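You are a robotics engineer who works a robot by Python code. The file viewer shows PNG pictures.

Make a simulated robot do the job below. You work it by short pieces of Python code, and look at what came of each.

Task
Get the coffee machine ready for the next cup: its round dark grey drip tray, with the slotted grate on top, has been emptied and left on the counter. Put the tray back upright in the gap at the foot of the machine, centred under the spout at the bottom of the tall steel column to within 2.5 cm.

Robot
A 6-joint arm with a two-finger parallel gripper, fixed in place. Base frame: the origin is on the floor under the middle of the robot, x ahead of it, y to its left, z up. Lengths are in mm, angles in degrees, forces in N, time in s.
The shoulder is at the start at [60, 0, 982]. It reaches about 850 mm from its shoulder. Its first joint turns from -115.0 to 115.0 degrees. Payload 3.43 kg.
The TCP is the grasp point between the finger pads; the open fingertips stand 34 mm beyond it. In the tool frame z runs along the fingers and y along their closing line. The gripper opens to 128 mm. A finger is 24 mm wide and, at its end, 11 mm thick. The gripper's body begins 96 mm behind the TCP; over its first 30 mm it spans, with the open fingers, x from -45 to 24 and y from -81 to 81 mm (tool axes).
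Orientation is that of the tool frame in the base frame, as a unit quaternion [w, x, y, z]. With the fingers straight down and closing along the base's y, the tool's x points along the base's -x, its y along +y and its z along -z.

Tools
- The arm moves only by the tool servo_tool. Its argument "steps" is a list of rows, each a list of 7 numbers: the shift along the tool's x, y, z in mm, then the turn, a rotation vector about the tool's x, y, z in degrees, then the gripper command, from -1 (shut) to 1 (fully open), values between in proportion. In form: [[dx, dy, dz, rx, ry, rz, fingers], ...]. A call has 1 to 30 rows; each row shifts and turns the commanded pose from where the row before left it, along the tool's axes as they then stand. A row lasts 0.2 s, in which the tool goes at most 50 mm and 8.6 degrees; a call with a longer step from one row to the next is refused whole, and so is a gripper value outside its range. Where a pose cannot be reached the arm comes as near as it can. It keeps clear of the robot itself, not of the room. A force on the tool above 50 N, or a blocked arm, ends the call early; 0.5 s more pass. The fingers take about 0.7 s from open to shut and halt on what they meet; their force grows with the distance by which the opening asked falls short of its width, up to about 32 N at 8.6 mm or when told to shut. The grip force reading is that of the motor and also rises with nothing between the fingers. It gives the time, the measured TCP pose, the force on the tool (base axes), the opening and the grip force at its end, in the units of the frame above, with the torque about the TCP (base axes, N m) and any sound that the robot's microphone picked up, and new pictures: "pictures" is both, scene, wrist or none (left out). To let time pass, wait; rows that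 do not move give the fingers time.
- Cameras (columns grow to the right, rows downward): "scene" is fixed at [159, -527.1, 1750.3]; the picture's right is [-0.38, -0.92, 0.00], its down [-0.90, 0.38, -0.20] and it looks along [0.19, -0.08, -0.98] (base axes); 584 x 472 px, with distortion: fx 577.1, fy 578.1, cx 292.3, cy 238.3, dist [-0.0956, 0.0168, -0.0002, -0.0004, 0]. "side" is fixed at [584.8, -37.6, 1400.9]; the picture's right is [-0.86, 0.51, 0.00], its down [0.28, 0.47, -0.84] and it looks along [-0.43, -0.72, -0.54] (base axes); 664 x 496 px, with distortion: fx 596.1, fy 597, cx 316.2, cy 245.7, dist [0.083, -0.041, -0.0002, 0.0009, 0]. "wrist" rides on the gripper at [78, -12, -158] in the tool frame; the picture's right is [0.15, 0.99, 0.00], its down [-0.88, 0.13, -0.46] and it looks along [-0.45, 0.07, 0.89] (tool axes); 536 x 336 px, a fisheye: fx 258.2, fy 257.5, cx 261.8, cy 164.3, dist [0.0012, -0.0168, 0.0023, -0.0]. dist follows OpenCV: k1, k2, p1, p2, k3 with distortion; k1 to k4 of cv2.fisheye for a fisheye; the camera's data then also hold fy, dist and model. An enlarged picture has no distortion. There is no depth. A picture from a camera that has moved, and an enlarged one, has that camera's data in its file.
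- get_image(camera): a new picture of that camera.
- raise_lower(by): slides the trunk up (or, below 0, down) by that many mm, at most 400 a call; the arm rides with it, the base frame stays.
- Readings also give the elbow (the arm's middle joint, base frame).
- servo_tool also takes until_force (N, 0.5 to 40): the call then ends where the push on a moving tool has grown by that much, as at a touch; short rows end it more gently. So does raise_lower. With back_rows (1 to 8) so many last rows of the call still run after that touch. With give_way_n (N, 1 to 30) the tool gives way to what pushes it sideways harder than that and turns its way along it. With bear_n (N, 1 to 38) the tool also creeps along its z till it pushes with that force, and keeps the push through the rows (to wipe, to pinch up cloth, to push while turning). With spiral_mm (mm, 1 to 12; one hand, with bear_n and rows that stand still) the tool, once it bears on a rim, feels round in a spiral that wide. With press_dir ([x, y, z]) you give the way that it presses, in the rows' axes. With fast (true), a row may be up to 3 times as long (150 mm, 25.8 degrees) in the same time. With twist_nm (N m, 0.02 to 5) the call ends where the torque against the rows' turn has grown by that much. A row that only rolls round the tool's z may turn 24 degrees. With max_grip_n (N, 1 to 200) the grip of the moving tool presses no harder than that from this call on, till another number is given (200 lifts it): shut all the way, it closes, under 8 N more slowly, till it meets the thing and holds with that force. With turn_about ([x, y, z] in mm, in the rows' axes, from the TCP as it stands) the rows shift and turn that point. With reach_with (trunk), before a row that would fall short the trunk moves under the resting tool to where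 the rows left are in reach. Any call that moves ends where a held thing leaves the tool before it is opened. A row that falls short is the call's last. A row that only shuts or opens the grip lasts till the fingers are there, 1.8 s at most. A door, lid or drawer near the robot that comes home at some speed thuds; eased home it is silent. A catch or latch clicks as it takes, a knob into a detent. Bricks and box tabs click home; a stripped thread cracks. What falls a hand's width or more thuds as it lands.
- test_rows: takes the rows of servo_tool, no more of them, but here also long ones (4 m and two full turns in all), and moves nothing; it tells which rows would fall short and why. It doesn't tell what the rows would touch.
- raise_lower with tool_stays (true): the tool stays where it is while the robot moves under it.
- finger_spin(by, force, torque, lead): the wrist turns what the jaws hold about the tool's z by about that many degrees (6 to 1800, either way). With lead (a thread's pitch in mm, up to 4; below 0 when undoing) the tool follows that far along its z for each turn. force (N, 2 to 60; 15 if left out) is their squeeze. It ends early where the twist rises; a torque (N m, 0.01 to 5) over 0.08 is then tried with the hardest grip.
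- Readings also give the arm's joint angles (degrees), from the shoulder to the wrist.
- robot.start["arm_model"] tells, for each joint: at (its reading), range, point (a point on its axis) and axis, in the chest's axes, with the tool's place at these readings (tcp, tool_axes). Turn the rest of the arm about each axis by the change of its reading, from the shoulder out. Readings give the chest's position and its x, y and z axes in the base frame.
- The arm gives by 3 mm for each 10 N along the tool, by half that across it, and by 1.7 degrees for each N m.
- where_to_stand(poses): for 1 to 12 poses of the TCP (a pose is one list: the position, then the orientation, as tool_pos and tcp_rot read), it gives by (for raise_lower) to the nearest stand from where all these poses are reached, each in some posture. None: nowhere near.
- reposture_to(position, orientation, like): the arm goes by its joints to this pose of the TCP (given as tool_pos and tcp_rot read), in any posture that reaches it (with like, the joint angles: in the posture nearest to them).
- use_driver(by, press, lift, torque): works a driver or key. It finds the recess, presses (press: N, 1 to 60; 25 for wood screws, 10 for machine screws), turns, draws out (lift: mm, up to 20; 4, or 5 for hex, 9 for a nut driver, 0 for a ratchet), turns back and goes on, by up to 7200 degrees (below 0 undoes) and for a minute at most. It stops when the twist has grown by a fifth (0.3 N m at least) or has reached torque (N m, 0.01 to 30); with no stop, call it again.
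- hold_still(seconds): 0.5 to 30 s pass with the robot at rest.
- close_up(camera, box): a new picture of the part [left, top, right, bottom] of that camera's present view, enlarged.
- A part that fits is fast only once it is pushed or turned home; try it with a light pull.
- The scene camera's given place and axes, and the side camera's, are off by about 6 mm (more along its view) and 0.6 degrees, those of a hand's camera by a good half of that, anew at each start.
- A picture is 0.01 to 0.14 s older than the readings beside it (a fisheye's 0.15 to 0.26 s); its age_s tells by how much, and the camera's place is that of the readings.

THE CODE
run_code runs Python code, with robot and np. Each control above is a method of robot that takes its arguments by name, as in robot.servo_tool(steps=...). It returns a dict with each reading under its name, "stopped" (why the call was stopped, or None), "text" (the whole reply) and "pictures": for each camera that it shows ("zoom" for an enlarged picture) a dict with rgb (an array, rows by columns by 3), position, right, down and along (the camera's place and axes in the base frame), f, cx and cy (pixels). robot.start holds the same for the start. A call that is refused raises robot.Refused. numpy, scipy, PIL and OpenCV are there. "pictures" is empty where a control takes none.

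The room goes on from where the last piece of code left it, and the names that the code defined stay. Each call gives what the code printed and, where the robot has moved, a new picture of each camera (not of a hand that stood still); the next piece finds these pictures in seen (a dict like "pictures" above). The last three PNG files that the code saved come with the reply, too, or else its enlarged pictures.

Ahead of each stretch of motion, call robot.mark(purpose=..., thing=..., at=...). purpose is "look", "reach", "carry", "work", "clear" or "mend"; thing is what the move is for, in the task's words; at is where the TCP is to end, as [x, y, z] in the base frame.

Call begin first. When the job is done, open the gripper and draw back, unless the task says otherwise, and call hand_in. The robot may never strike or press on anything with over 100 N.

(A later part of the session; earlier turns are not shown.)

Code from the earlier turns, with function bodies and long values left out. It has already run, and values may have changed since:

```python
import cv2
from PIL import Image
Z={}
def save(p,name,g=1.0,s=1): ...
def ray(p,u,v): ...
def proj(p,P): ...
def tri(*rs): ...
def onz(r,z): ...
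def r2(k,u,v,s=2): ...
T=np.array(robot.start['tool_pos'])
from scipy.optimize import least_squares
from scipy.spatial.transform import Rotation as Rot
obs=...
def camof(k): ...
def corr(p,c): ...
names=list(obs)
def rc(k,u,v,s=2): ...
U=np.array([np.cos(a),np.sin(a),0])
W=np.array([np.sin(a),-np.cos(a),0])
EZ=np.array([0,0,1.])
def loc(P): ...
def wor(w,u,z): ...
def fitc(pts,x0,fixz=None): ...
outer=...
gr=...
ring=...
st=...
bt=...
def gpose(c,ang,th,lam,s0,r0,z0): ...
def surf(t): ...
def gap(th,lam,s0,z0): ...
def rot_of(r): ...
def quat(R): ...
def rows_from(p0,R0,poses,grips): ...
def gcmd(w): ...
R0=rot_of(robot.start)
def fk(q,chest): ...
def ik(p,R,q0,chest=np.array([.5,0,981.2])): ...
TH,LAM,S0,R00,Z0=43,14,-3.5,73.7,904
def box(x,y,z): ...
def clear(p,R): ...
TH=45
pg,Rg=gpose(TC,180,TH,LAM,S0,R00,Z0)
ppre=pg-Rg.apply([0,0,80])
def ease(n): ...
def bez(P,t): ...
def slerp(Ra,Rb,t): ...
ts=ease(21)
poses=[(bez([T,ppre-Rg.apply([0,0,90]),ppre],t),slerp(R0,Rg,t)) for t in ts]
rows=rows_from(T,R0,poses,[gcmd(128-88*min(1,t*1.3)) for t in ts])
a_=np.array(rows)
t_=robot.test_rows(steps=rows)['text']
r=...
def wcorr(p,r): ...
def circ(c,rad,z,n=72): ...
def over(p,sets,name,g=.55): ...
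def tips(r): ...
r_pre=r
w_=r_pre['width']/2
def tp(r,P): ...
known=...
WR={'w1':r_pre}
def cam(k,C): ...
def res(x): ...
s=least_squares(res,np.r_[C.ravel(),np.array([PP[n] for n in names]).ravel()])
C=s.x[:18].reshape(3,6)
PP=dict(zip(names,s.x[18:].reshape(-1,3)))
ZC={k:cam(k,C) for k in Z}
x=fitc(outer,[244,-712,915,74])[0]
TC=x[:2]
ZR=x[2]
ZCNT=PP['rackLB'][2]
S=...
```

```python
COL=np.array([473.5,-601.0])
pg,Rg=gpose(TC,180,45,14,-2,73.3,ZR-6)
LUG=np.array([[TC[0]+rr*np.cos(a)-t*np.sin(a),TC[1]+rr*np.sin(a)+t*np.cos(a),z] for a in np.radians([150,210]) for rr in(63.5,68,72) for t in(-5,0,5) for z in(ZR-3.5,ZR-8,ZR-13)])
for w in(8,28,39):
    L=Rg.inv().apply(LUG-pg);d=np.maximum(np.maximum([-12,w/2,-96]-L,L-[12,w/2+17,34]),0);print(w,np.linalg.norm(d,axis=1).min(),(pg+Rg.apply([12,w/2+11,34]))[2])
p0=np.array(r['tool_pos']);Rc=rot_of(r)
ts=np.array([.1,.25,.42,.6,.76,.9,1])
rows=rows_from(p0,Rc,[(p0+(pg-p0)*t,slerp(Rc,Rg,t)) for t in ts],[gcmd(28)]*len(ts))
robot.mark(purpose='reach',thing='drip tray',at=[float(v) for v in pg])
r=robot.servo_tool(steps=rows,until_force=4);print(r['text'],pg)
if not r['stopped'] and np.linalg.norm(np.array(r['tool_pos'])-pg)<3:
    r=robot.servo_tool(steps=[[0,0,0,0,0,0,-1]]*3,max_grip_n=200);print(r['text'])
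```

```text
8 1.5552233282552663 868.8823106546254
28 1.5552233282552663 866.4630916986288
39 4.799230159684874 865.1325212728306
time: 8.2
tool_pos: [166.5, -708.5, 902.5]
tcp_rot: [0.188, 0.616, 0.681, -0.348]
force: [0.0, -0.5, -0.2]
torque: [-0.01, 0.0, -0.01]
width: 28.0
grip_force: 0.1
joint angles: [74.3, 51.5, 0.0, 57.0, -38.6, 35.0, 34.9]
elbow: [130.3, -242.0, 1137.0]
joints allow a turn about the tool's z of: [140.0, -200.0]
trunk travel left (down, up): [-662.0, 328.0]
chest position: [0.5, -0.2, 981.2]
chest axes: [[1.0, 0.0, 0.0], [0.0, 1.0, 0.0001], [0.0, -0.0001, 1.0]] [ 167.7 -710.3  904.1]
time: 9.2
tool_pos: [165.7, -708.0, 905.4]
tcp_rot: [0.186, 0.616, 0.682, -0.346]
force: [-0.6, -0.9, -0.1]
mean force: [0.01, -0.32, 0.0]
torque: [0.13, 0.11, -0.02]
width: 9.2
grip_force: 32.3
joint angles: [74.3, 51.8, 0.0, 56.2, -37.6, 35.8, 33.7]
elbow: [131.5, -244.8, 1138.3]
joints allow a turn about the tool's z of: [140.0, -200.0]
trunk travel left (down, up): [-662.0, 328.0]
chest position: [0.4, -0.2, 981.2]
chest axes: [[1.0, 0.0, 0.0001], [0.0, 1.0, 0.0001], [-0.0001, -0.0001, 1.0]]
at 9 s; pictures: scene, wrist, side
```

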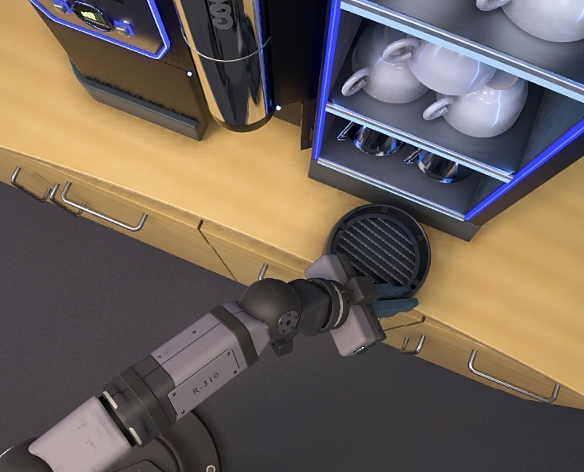

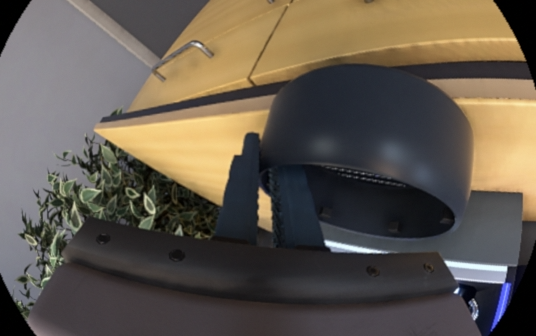

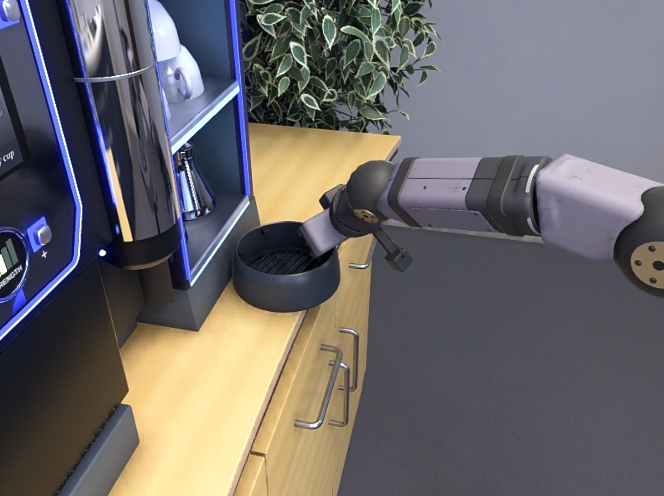

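```python
r_g=r
p0=np.array(r['tool_pos']);Rc=rot_of(r)
TG=COL-3*W[:2]-2*U[:2]
pt,Rt=gpose(TG,187,45,14,-2,73.3,ZR-6)
robot.mark(purpose='carry',thing='drip tray',at=[float(v) for v in pt])
poses=[(bez([p0,p0+16*EZ-5*W,p0+20*EZ-12*W+22*U],t),Rc) for t in ease(6)]
r=robot.servo_tool(steps=rows_from(p0,Rc,poses,[-1]*6));print(r['text'])
def shot(k,camera,box):
    Z[k]=robot.close_up(camera=camera,box=box)['pictures']['zoom']
    if camera=='wrist': WR[k]=r
    ZC[k]=cam(k,C);return ZC[k]
def held(r):
    f=lambda P: tp(r,Rg.inv().apply(P-pg))
    return [f(circ(TC,75,ZR)),f(circ(TC,83.5,ZCNT+1))]
over(shot('w2','wrist',[220,40,500,260]),held(r),'a.png')
over(shot('sc2','scene',[295,190,445,340]),held(r),'b.png')
over(shot('sd2','side',[215,195,365,325]),held(r),'c.png')
```

```text
time: 10.8
tool_pos: [172.5, -686.9, 923.2]
tcp_rot: [0.186, 0.617, 0.682, -0.347]
force: [0.3, 0.0, -2.3]
torque: [0.06, 0.15, -0.05]
width: 9.2
grip_force: 32.0
joint angles: [72.9, 45.2, 0.0, 64.5, -40.3, 35.3, 37.5]
elbow: [129.4, -224.1, 1164.4]
joints allow a turn about the tool's z of: [130.0, -210.0]
trunk travel left (down, up): [-662.0, 328.0]
chest position: [0.6, -0.4, 981.2]
chest axes: [[1.0, 0.0, -0.0002], [0.0, 1.0, 0.0003], [0.0002, -0.0003, 1.0]]
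at 11 s; pictures: scene, wrist, side, a.png, b.png, c.png
```

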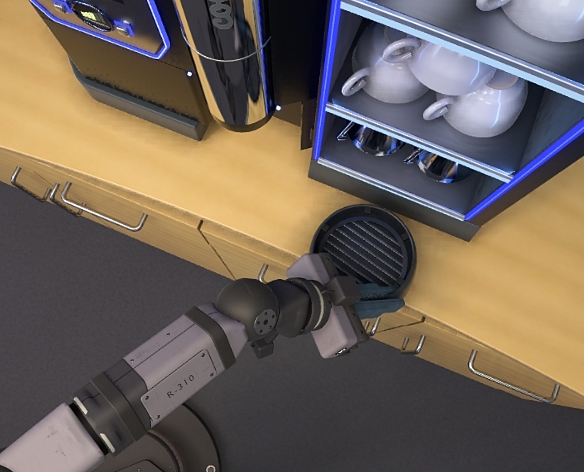

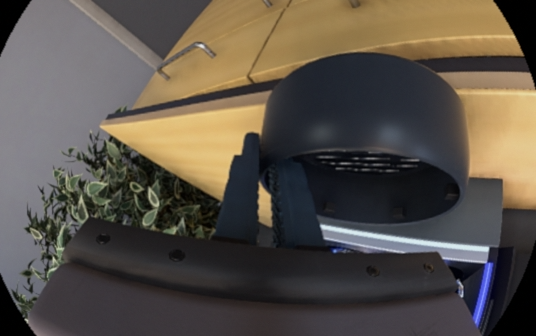

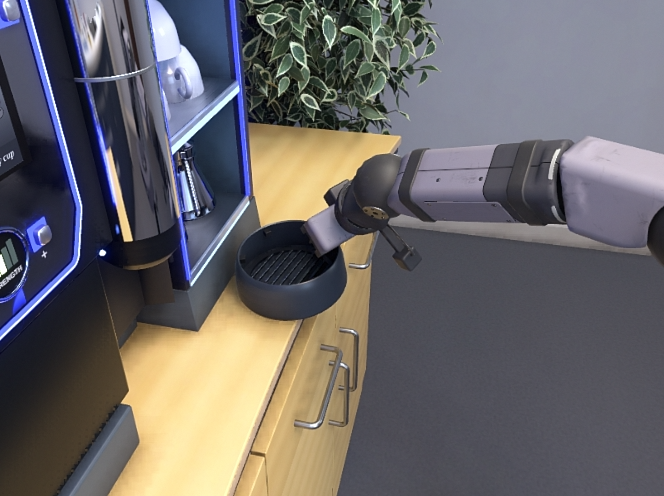

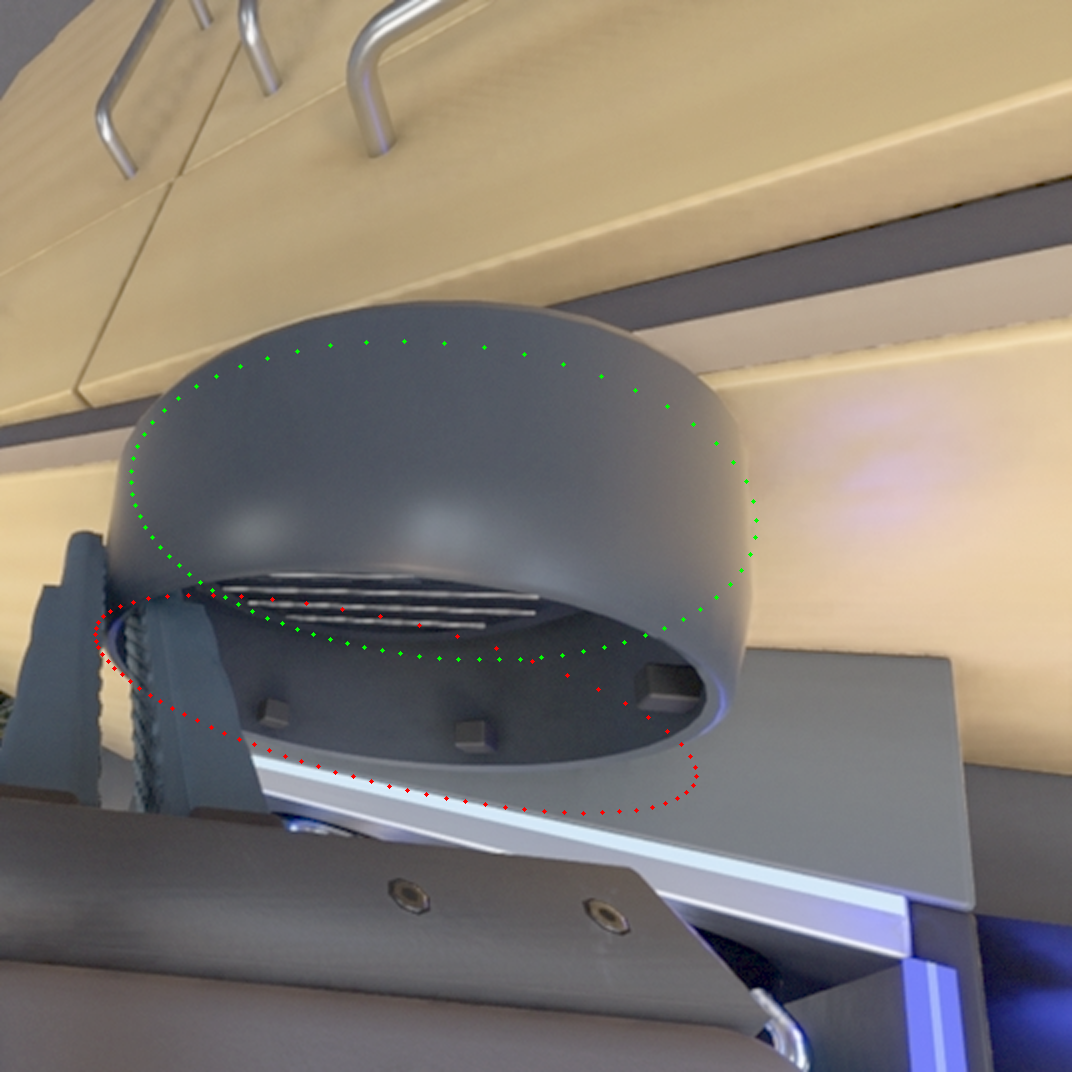

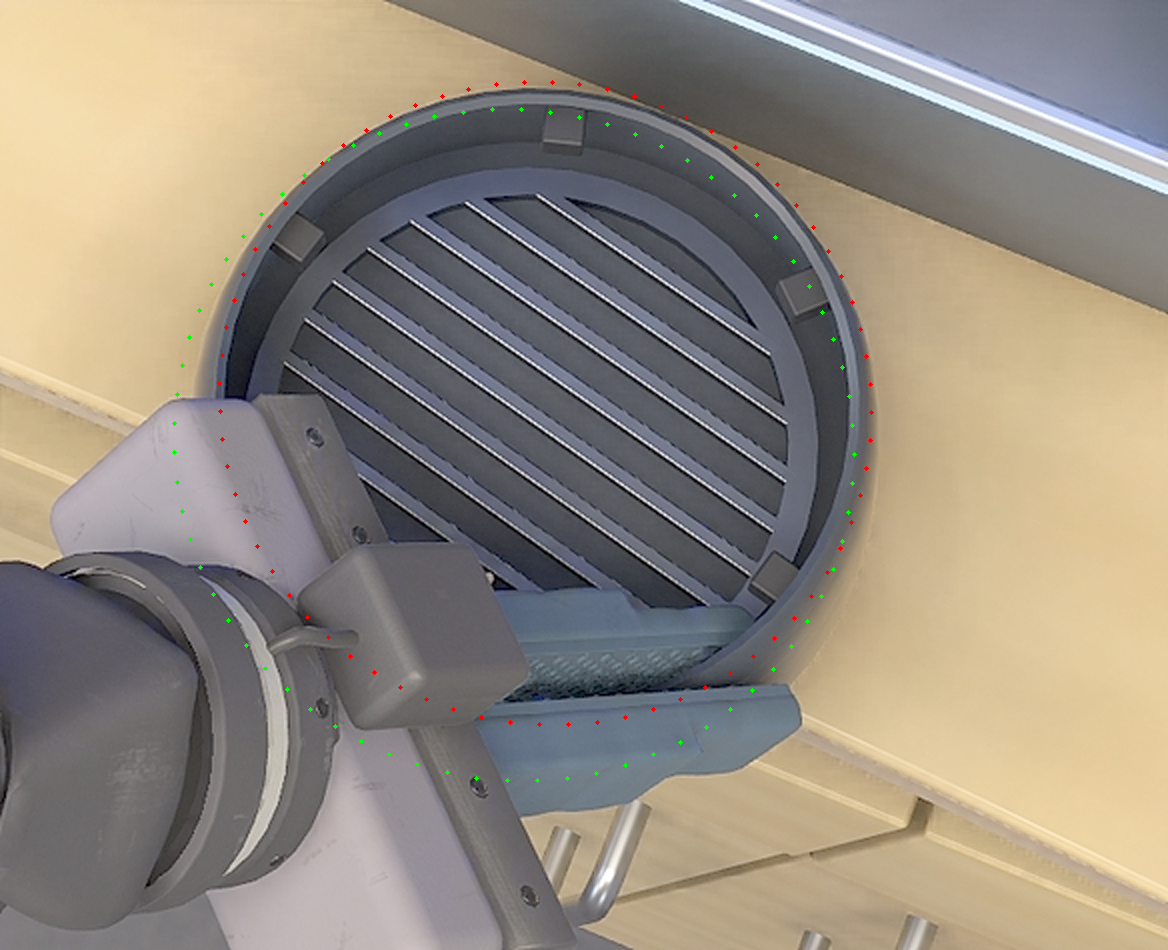

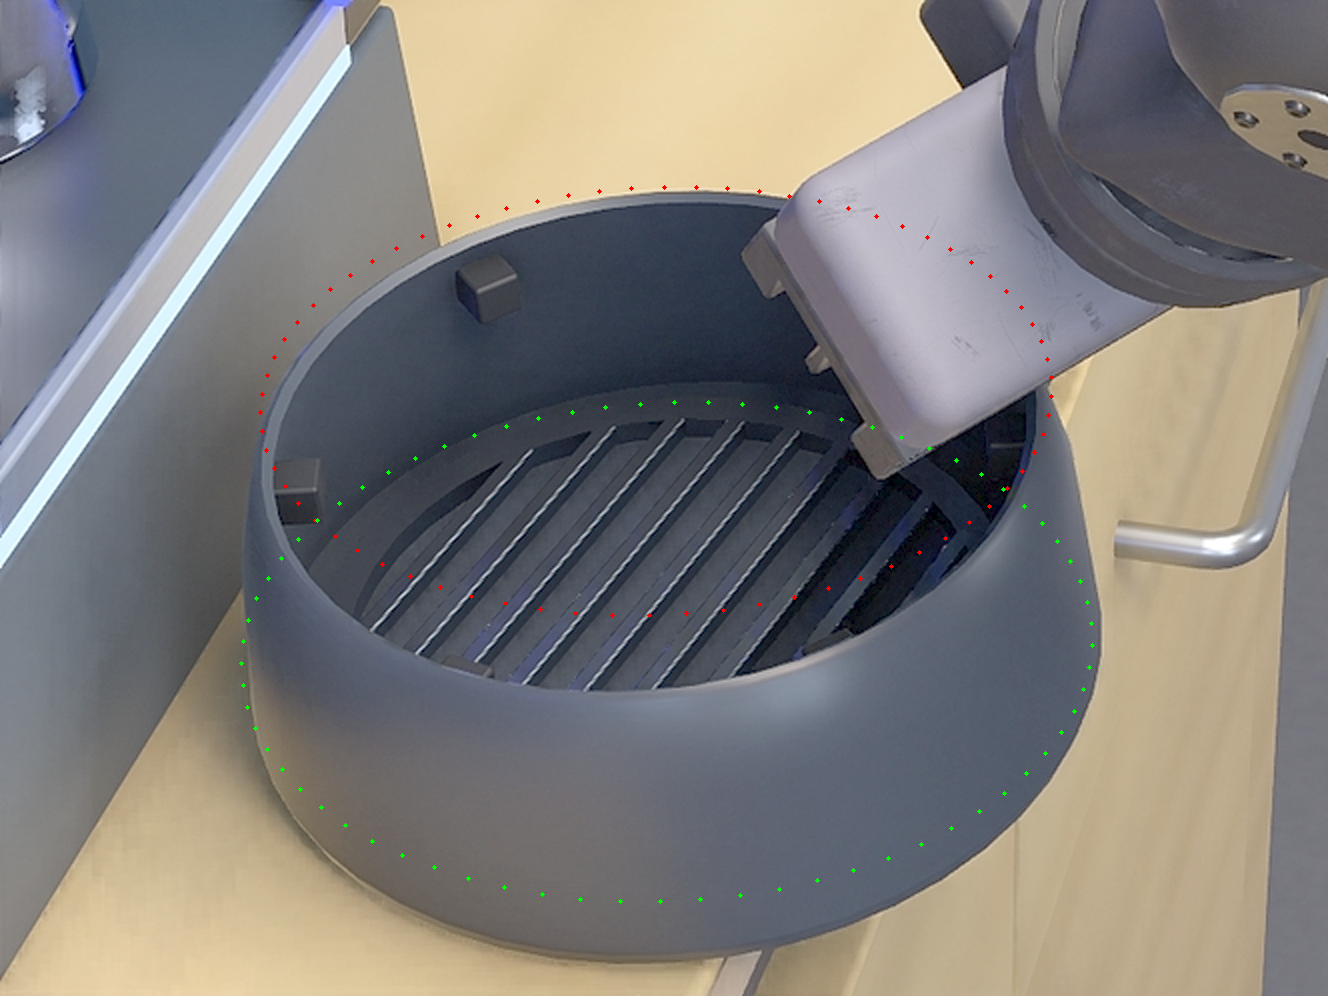

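```python
def fitrim(pts,c0):
    R=[(rc(*p[:3]),p[3]) for p in pts]
    def f(x):
        n=np.array([x[3],x[4],1]);n/=np.linalg.norm(n);Rn=Rot.align_vectors([n],[EZ])[0];out=[]
        for (o,d),rad in R:
            Q=x[:3]+Rn.apply(circ([0,0],rad,0,1440));dist=np.linalg.norm(np.cross(Q-o,d),axis=1).min()
            h=o+d*((x[:3]-o)@n)/(d@n);out.append(dist*np.sign(np.linalg.norm(h-x[:3])-rad))
        return out
    s=least_squares(f,[*c0,.01,.01],x_scale=[1,1,1,.01,.01]);n=np.array([*s.x[3:],1]);return s.x[:3],n/np.linalg.norm(n),np.abs(s.fun).max()
pts=[('sc2',*p,72.4) for p in [(540,103),(226,390),(848,400),(330,180),(750,190)]]+[('sd2',*p,72.4) for p in [(690,204),(274,470),(600,691),(440,262),(400,647),(850,640),(1035,430)]]+[('w2',*p,72.4) for p in [(380,570),(705,695),(480,762),(600,610),(200,590)]]
c_,n_,e_=fitrim(pts,held(r)[0].mean(0));print(c_,loc(c_),n_*100,np.degrees(np.arccos(n_[2])),e_)
Rn=Rot.align_vectors([n_],[EZ])[0];Bt=c_+Rn.apply(circ([0,0],83,ZCNT-ZR));print(Bt[:,2].min(),Bt[:,2].max(),ZCNT)
h=robot.hold_still(seconds=0.5);print(h['text'])
```

```text
[ 247.9 -687.6  920.3] [ 660.4 -313.2  920.3] [12.   6.  99.1] 7.699695376403492 1.713350875170953
850.8564309618708 873.0882676561645 851.2608863875072
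time: 11.3
tool_pos: [172.4, -686.8, 923.4]
tcp_rot: [0.185, 0.616, 0.682, -0.348]
force: [0.1, 0.7, -3.3]
mean force: [0.51, 0.08, -2.67]
torque: [0.02, 0.15, -0.01]
width: 9.2
grip_force: 32.3
joint angles: [72.9, 45.2, 0.0, 64.5, -40.3, 35.3, 37.5]
elbow: [129.4, -224.1, 1164.4]
trunk travel left (down, up): [-662.0, 328.0]
chest position: [0.6, -0.4, 981.2]
chest axes: [[1.0, 0.0, -0.0001], [0.0, 1.0, 0.0003], [0.0001, -0.0003, 1.0]]
at 11 s; pictures: scene, wrist, side
```

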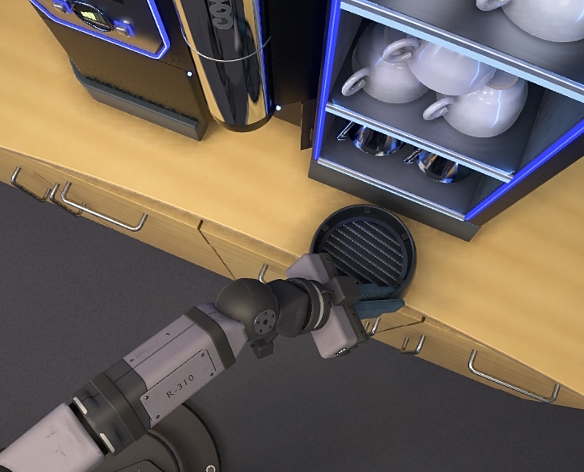

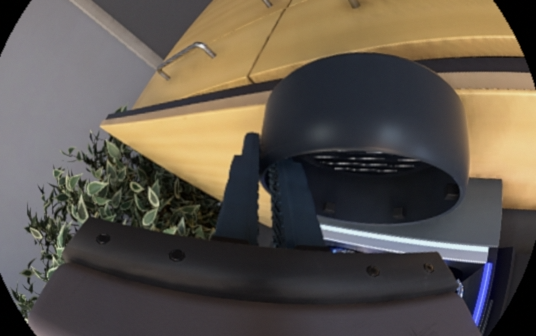

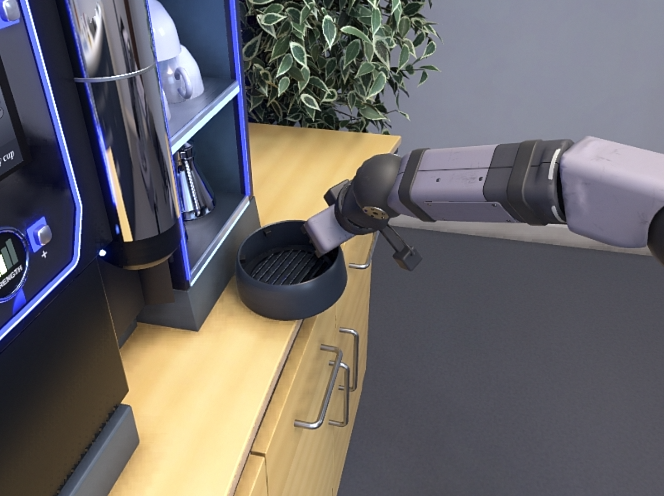

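```python
r=h
p0=np.array(r['tool_pos']);Rc=rot_of(r)
c_t=Rc.inv().apply(c_-p0);Rn_t=Rc.inv()*Rn
def held(r):
    f=lambda P: tp(r,c_t+Rn_t.apply(P))
    return [f(circ([0,0],75,0)),f(circ([0,0],83.5,ZCNT+1-ZR))]
def RZ(d): return Rot.from_rotvec([0,0,np.radians(d)])
Rl=Rn.inv()*Rc
ctrl=[c_,wor(652,-250,ZR+26),wor(645,-105,ZR+18),wor(678,-96,ZR+15)]
poses=[]
for i,t in enumerate(ease(16)):
    R=RZ(6*t)*slerp(Rc,Rl,min(1,(i+1)/5));c=bez(ctrl,t);p=c-R.apply(c_t);poses.append((p,R))
    l=loc(c);print(l,round(np.hypot(758-l[0],max(0,l[1]+191))-85),clear(p,R))
rows=rows_from(p0,Rc,poses,[-1]*len(poses))
t_=robot.test_rows(steps=rows)['text'];print(t_)
if 'every row' in t_:
    robot.mark(purpose='carry',thing='drip tray',at=[float(v) for v in np.r_[TG,ZR]-poses[-1][1].apply(c_t)])
    r=robot.servo_tool(steps=rows);print(r['text'],poses[-1][0])
    over(shot('w3','wrist',[220,40,500,260]),held(r),'a.png')
    over(shot('sc3','scene',[150,90,330,260]),held(r),'b.png')
    over(shot('sd3','side',[90,260,300,450]),held(r),'c.png')
```

```text
[ 660.2 -311.4  920.7] 13 (np.float64(156.0), np.float64(182.0), np.float64(637.0))
[ 659.5 -305.7  922. ] 14 (np.float64(155.0), np.float64(182.0), np.float64(635.0))
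[ 658.4 -295.6  923.8] 15 (np.float64(153.0), np.float64(180.0), np.float64(633.0))
[ 656.9 -280.9  925.8] 16 (np.float64(148.0), np.float64(175.0), np.float64(631.0))
[ 655.4 -261.4  927.6] 18 (np.float64(141.0), np.float64(168.0), np.float64(629.0))
[ 654.2 -237.7  928.9] 19 (np.float64(129.0), np.float64(154.0), np.float64(627.0))
[ 653.5 -211.4  929.7] 20 (np.float64(118.0), np.float64(139.0), np.float64(626.0))
[ 653.7 -184.3  929.7] 20 (np.float64(107.0), np.float64(126.0), np.float64(626.0))
[ 655.1 -158.8  929.2] 23 (np.float64(99.0), np.float64(117.0), np.float64(627.0))
[ 657.7 -136.8  928.4] 29 (np.float64(94.0), np.float64(110.0), np.float64(629.0))
[ 661.5 -119.8  927.5] 35 (np.float64(91.0), np.float64(106.0), np.float64(633.0))
[ 666.  -108.   926.6] 39 (np.float64(89.0), np.float64(102.0), np.float64(637.0))
[ 670.5 -101.   925.9] 41 (np.float64(86.0), np.float64(99.0), np.float64(641.0))
[674.4 -97.6 925.4] 40 (np.float64(84.0), np.float64(96.0), np.float64(645.0))
[677.1 -96.3 925.2] 40 (np.float64(82.0), np.float64(94.0), np.float64(648.0))
[678.  -96.  925.1] 39 (np.float64(82.0), np.float64(93.0), np.float64(649.0))
every row is in reach
time: 14.8
tool_pos: [337.7, -551.2, 919.8]
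tcp_rot: [0.226, 0.605, 0.712, -0.276]
force: [0.0, -0.2, -2.9]
torque: [0.01, 0.25, -0.01]
width: 9.2
grip_force: 31.6
joint angles: [53.7, 32.6, 0.0, 84.2, -43.5, 36.1, 56.8]
elbow: [171.7, -155.8, 1211.9]
joints allow a turn about the tool's z of: [110.0, -230.0]
trunk travel left (down, up): [-662.0, 328.0]
chest position: [0.6, -0.3, 981.2]
chest axes: [[1.0, 0.0, -0.0002], [0.0, 1.0, 0.0002], [0.0002, -0.0002, 1.0]] [ 338.4 -552.8  919.2]
at 15 s; pictures: scene, wrist, side, a.png, b.png, c.png
```

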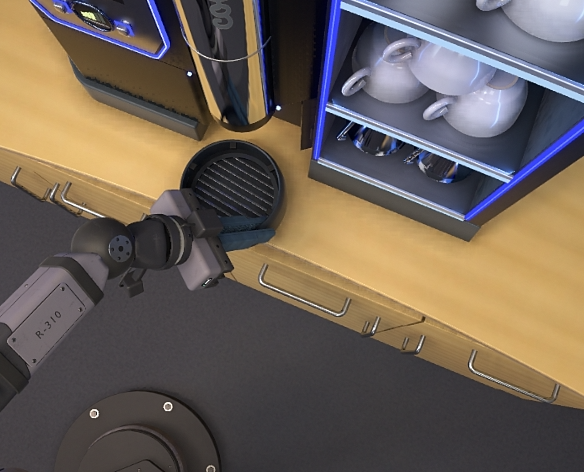

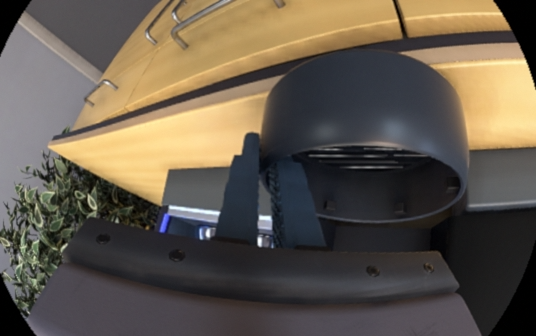

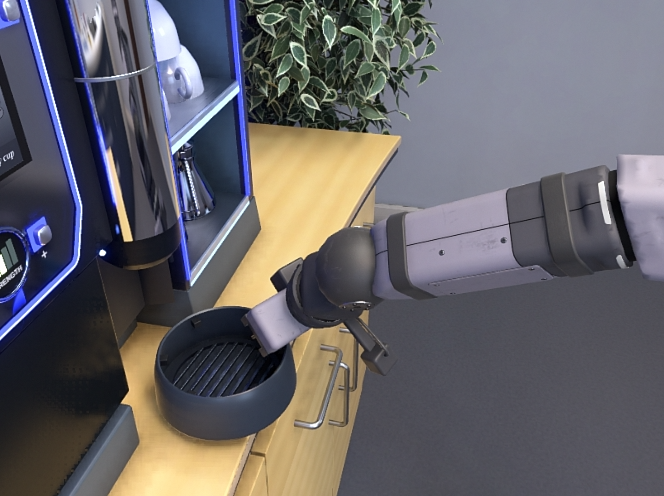

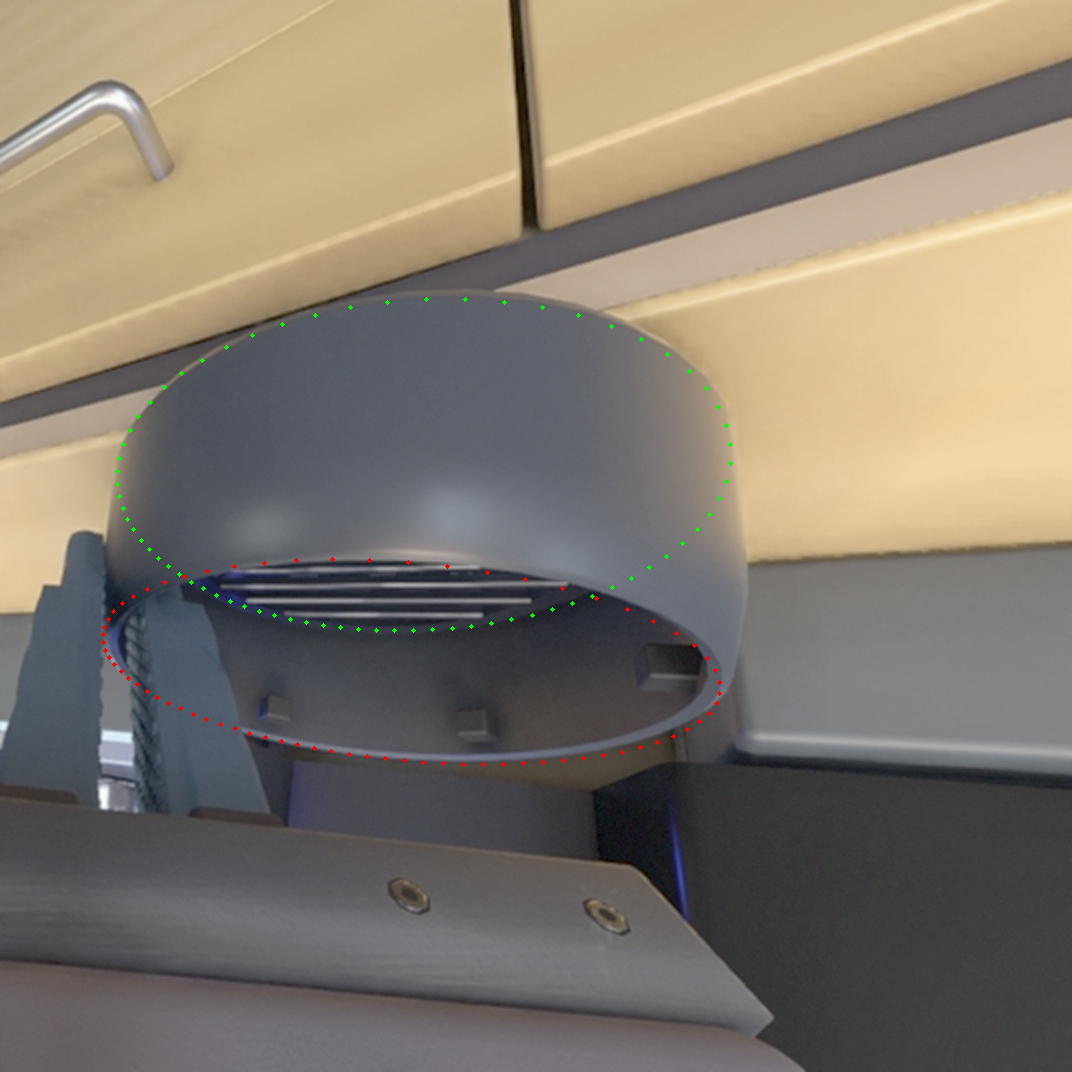

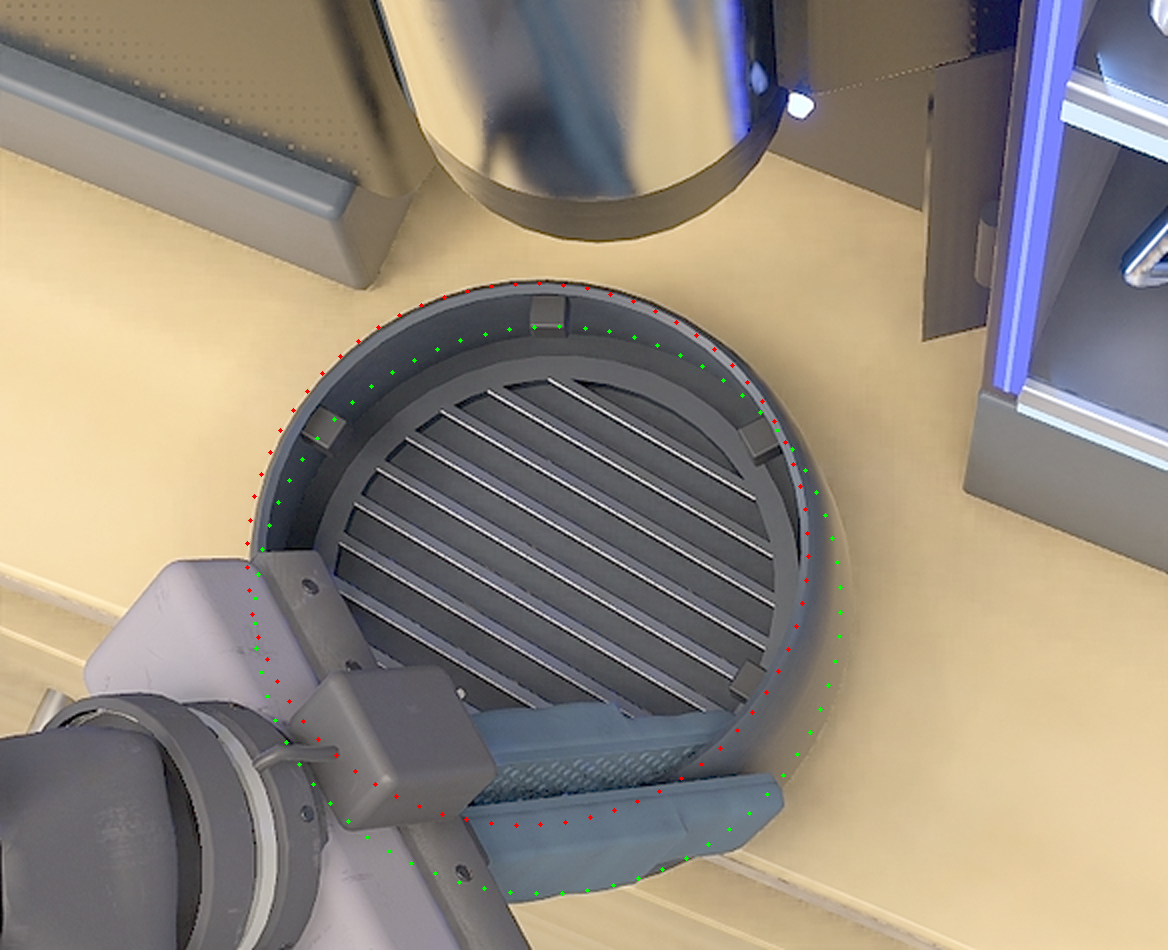

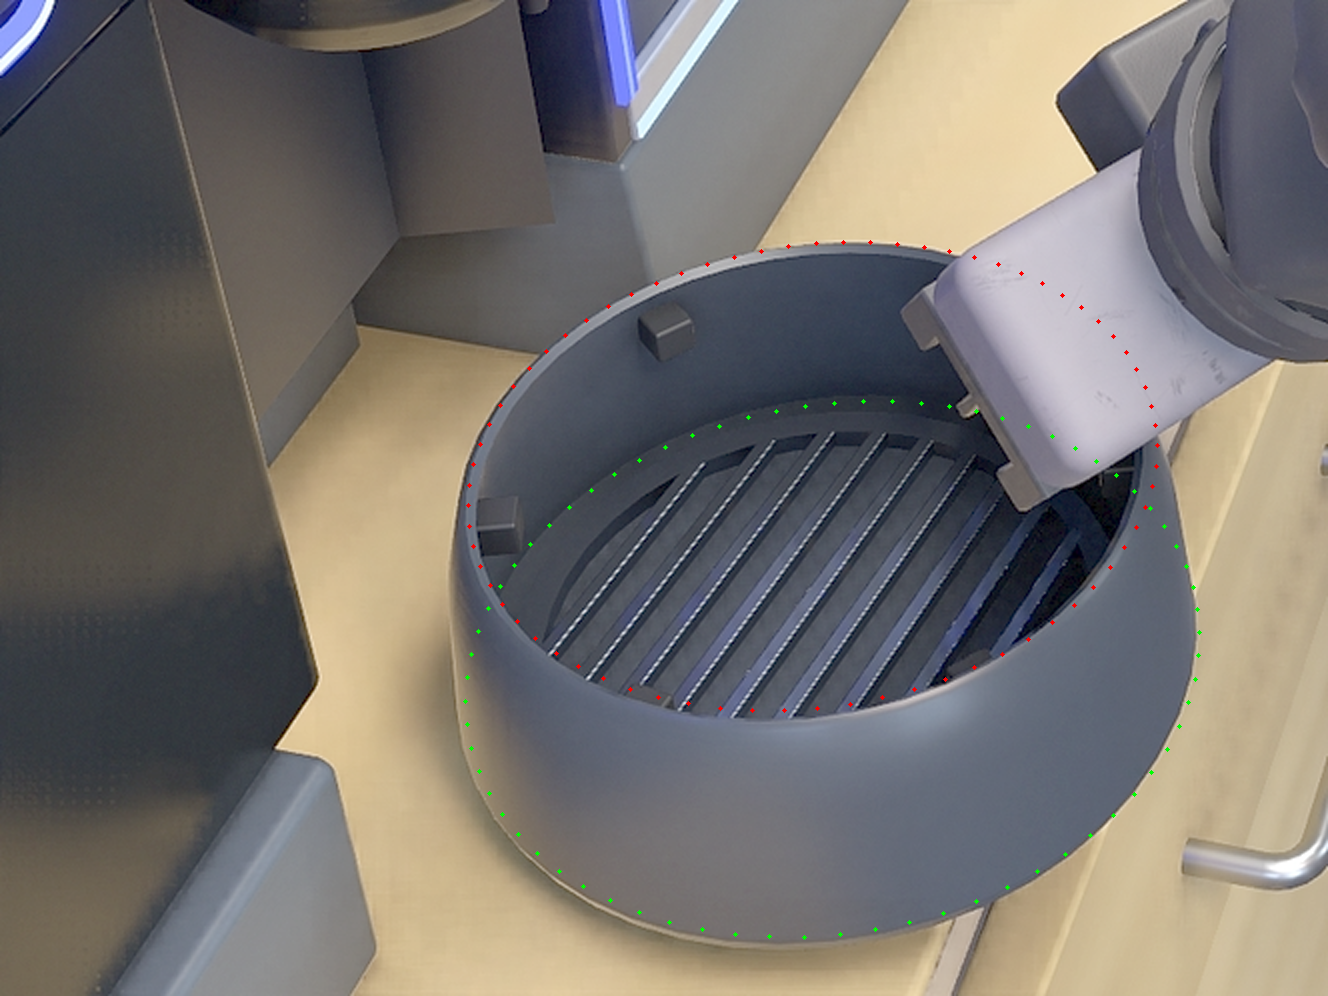

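```python
pts=[('sc3',*p,72.4) for p in [(540,294),(266,545),(800,540),(350,362),(730,378)]]+[('sd3',*p,72.4) for p in [(850,254),(479,520),(770,719),(620,311),(600,684),(1000,657),(1144,470)]]+[('w3',*p,72.4) for p in [(380,562),(704,680),(480,755),(600,596),(200,581)]]
c_,n_,e_=fitrim(pts,held(r)[0].mean(0));print(c_,loc(c_),n_*100,np.degrees(np.arccos(n_[2])),e_)
Rn=Rot.align_vectors([n_],[EZ])[0];Bt=c_+Rn.apply(circ([0,0],83,ZCNT-ZR));print(Bt[:,2].min(),Bt[:,2].max(),ZCNT)
for k,u,v in [('sd_col',622,690),('sd_col',849,667),('sd_col',553,783),('sd_col',420,965),('sd_low',476,462),('sc_gap',662,461),('sc_gap',820,521),('sc_gap',290,503),('sc_gap',316,478),('w3',594,790),('w3',668,763),('w3',295,763)]:
    print(k,u,v,[loc(onz(rc(k,u,v),z)) for z in(ZCNT,880,907.5,916.5)])
x=tri(rc('sd_low',476,462),rc('w3',668,763));print(loc(x[0]),x[1])
x=tri(rc('sd_col',622,690),rc('w3',295,763));print(loc(x[0]),x[1])
print(loc(onz(rc('sd_col',566,847),ZCNT)),loc(onz(rc('sd_col',457,995),ZCNT)))
```

```text
[ 413.6 -544.3  924.2] [677.  -94.8 924.2] [  1.6   1.7 100. ] 1.3537096032684695 1.759067876205887
863.4812263849462 867.4020955525069 851.2608863875072
sd_col 622 690 [array([ 857.8, -228.1,  851.3]), array([ 836.5, -196.1,  880. ]), array([ 816.1, -165.6,  907.5]), array([ 809.3, -155.5,  916.5])]
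sd_col 849 667 [array([ 818.3, -244.4,  851.3]), array([ 799. , -211.7,  880. ]), array([ 780.5, -180.3,  907.5]), array([ 774.5, -169.9,  916.5])]
sd_col 553 783 [array([ 857.5, -199.7,  851.3]), array([ 836.2, -169.2,  880. ]), array([ 815.7, -140.1,  907.5]), array([ 809. , -130.5,  916.5])]
sd_col 420 965 [array([ 856.6, -148.4,  851.3]), array([ 835.2, -120.6,  880. ]), array([814.8, -94.1, 907.5]), array([808.1, -85.3, 916.5])]
sd_low 476 462 [array([798.6, -70.7, 851.3]), array([780.3, -47. , 880. ]), array([762.8, -24.2, 907.5]), array([757. , -16.9, 916.5])]
sc_gap 662 461 [array([834.2, -97.7, 851.3]), array([ 823.1, -103.2,  880. ]), array([ 812.4, -108.4,  907.5]), array([ 809. , -110.1,  916.5])]
sc_gap 820 521 [array([ 834.4, -146.7,  851.3]), array([ 823.4, -150.7,  880. ]), array([ 812.7, -154.4,  907.5]), array([ 809.2, -155.6,  916.5])]
sc_gap 290 503 [array([781.8,  -3.7, 851.3]), array([772.3, -12.2, 880. ]), array([763.3, -20.3, 907.5]), array([760.3, -23. , 916.5])]
sc_gap 316 478 [array([791.6,  -7.6, 851.3]), array([781.8, -16. , 880. ]), array([772.5, -23.9, 907.5]), array([769.5, -26.5, 916.5])]
w3 594 790 [array([1107.4,  -16.9,  851.3]), array([979.3, -24.5, 880. ]), array([856.7, -31.8, 907.5]), array([816.6, -34.2, 916.5])]
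w3 668 763 [array([1011. ,   15.8,  851.3]), array([903.2,   1.3, 880. ]), array([800.1, -12.6, 907.5]), array([766.2, -17.2, 916.5])]
w3 295 763 [array([1118.2, -253.9,  851.3]), array([ 987.8, -211.6,  880. ]), array([ 863.1, -171.2,  907.5]), array([ 822.2, -157.9,  916.5])]
[757.2 -17.4 917.8] [1.4, 1.4]
[ 807.3 -152.8  919.5] [0.4, 0.4]
[ 846.5 -183.6  851.3] [ 846.2 -142.8  851.3]
at 15 s; pictures: none, as the robot has not moved
```

```python
p0=np.array(r['tool_pos']);Rc=rot_of(r)
c_t=Rc.inv().apply(c_-p0);Rn_t=Rc.inv()*Rn;Rl=Rn.inv()*Rc
cs=[(682,-95.3,ZR+11),(690,-96,ZR+7),(700,-96.5,ZR+3.5),(711,-96.5,ZR+1.5),(722,-96.5,ZR+1),(733,-96.3,ZR+1),(743,-96,ZR+1),(751,-95.7,ZR+.7),(755,-95.5,ZR+.3),(757,-95.5,ZR-.5)]
poses=[]
for i,c in enumerate(cs):
    R=slerp(Rc,Rl,min(1,(i+1)/3));poses.append((wor(*c)-R.apply(c_t),R))
print(clear(*poses[-1]),loc(poses[-1][0]+Rl.apply([-12,-28,34])))
rows=rows_from(p0,Rc,poses,[-1]*len(poses))
t_=robot.test_rows(steps=rows)['text'];print(t_)
if 'every row' in t_ and clear(*poses[-1])[0]>15:
    robot.mark(purpose='carry',thing='drip tray',at=[float(v) for v in poses[-1][0]])
    r=robot.servo_tool(steps=rows,until_force=7);print(r['text'],poses[-1][0])
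    print(loc(held(r)[0].mean(0)))
    over(shot('w4','wrist',[220,40,500,260]),held(r),'a.png')
    over(shot('sc4','scene',[165,70,345,240]),held(r),'b.png')
    over(shot('sd4','side',[70,260,280,450]),held(r),'c.png')
```

```text
(np.float64(27.0), np.float64(29.0), np.float64(726.0)) [ 714.  -196.4  888.6]
every row is in reach
time: 18.9
tool_pos: [391.3, -604.0, 905.8]
tcp_rot: [0.223, 0.608, 0.715, -0.264]
force: [1.2, -0.3, -1.0]
torque: [0.06, 0.21, -0.02]
width: 9.2
grip_force: 31.6
joint angles: [53.0, 50.1, 0.0, 55.6, -33.6, 45.2, 45.6]
elbow: [209.9, -199.9, 1142.9]
joints allow a turn about the tool's z of: [120.0, -220.0]
trunk travel left (down, up): [-662.0, 328.0]
chest position: [0.7, -0.2, 981.1]
chest axes: [[1.0, 0.0, -0.0002], [0.0, 1.0, 0.0001], [0.0002, -0.0001, 1.0]]
stopped in row 10: the force on the tool changed by as much as was asked; the commanded pose now lies on the row's line, as far along as the tool got [ 394.  -607.9  903.8]
[752.1 -94.5 911.2]
at 19 s; pictures: scene, wrist, side, a.png, b.png, c.png
```

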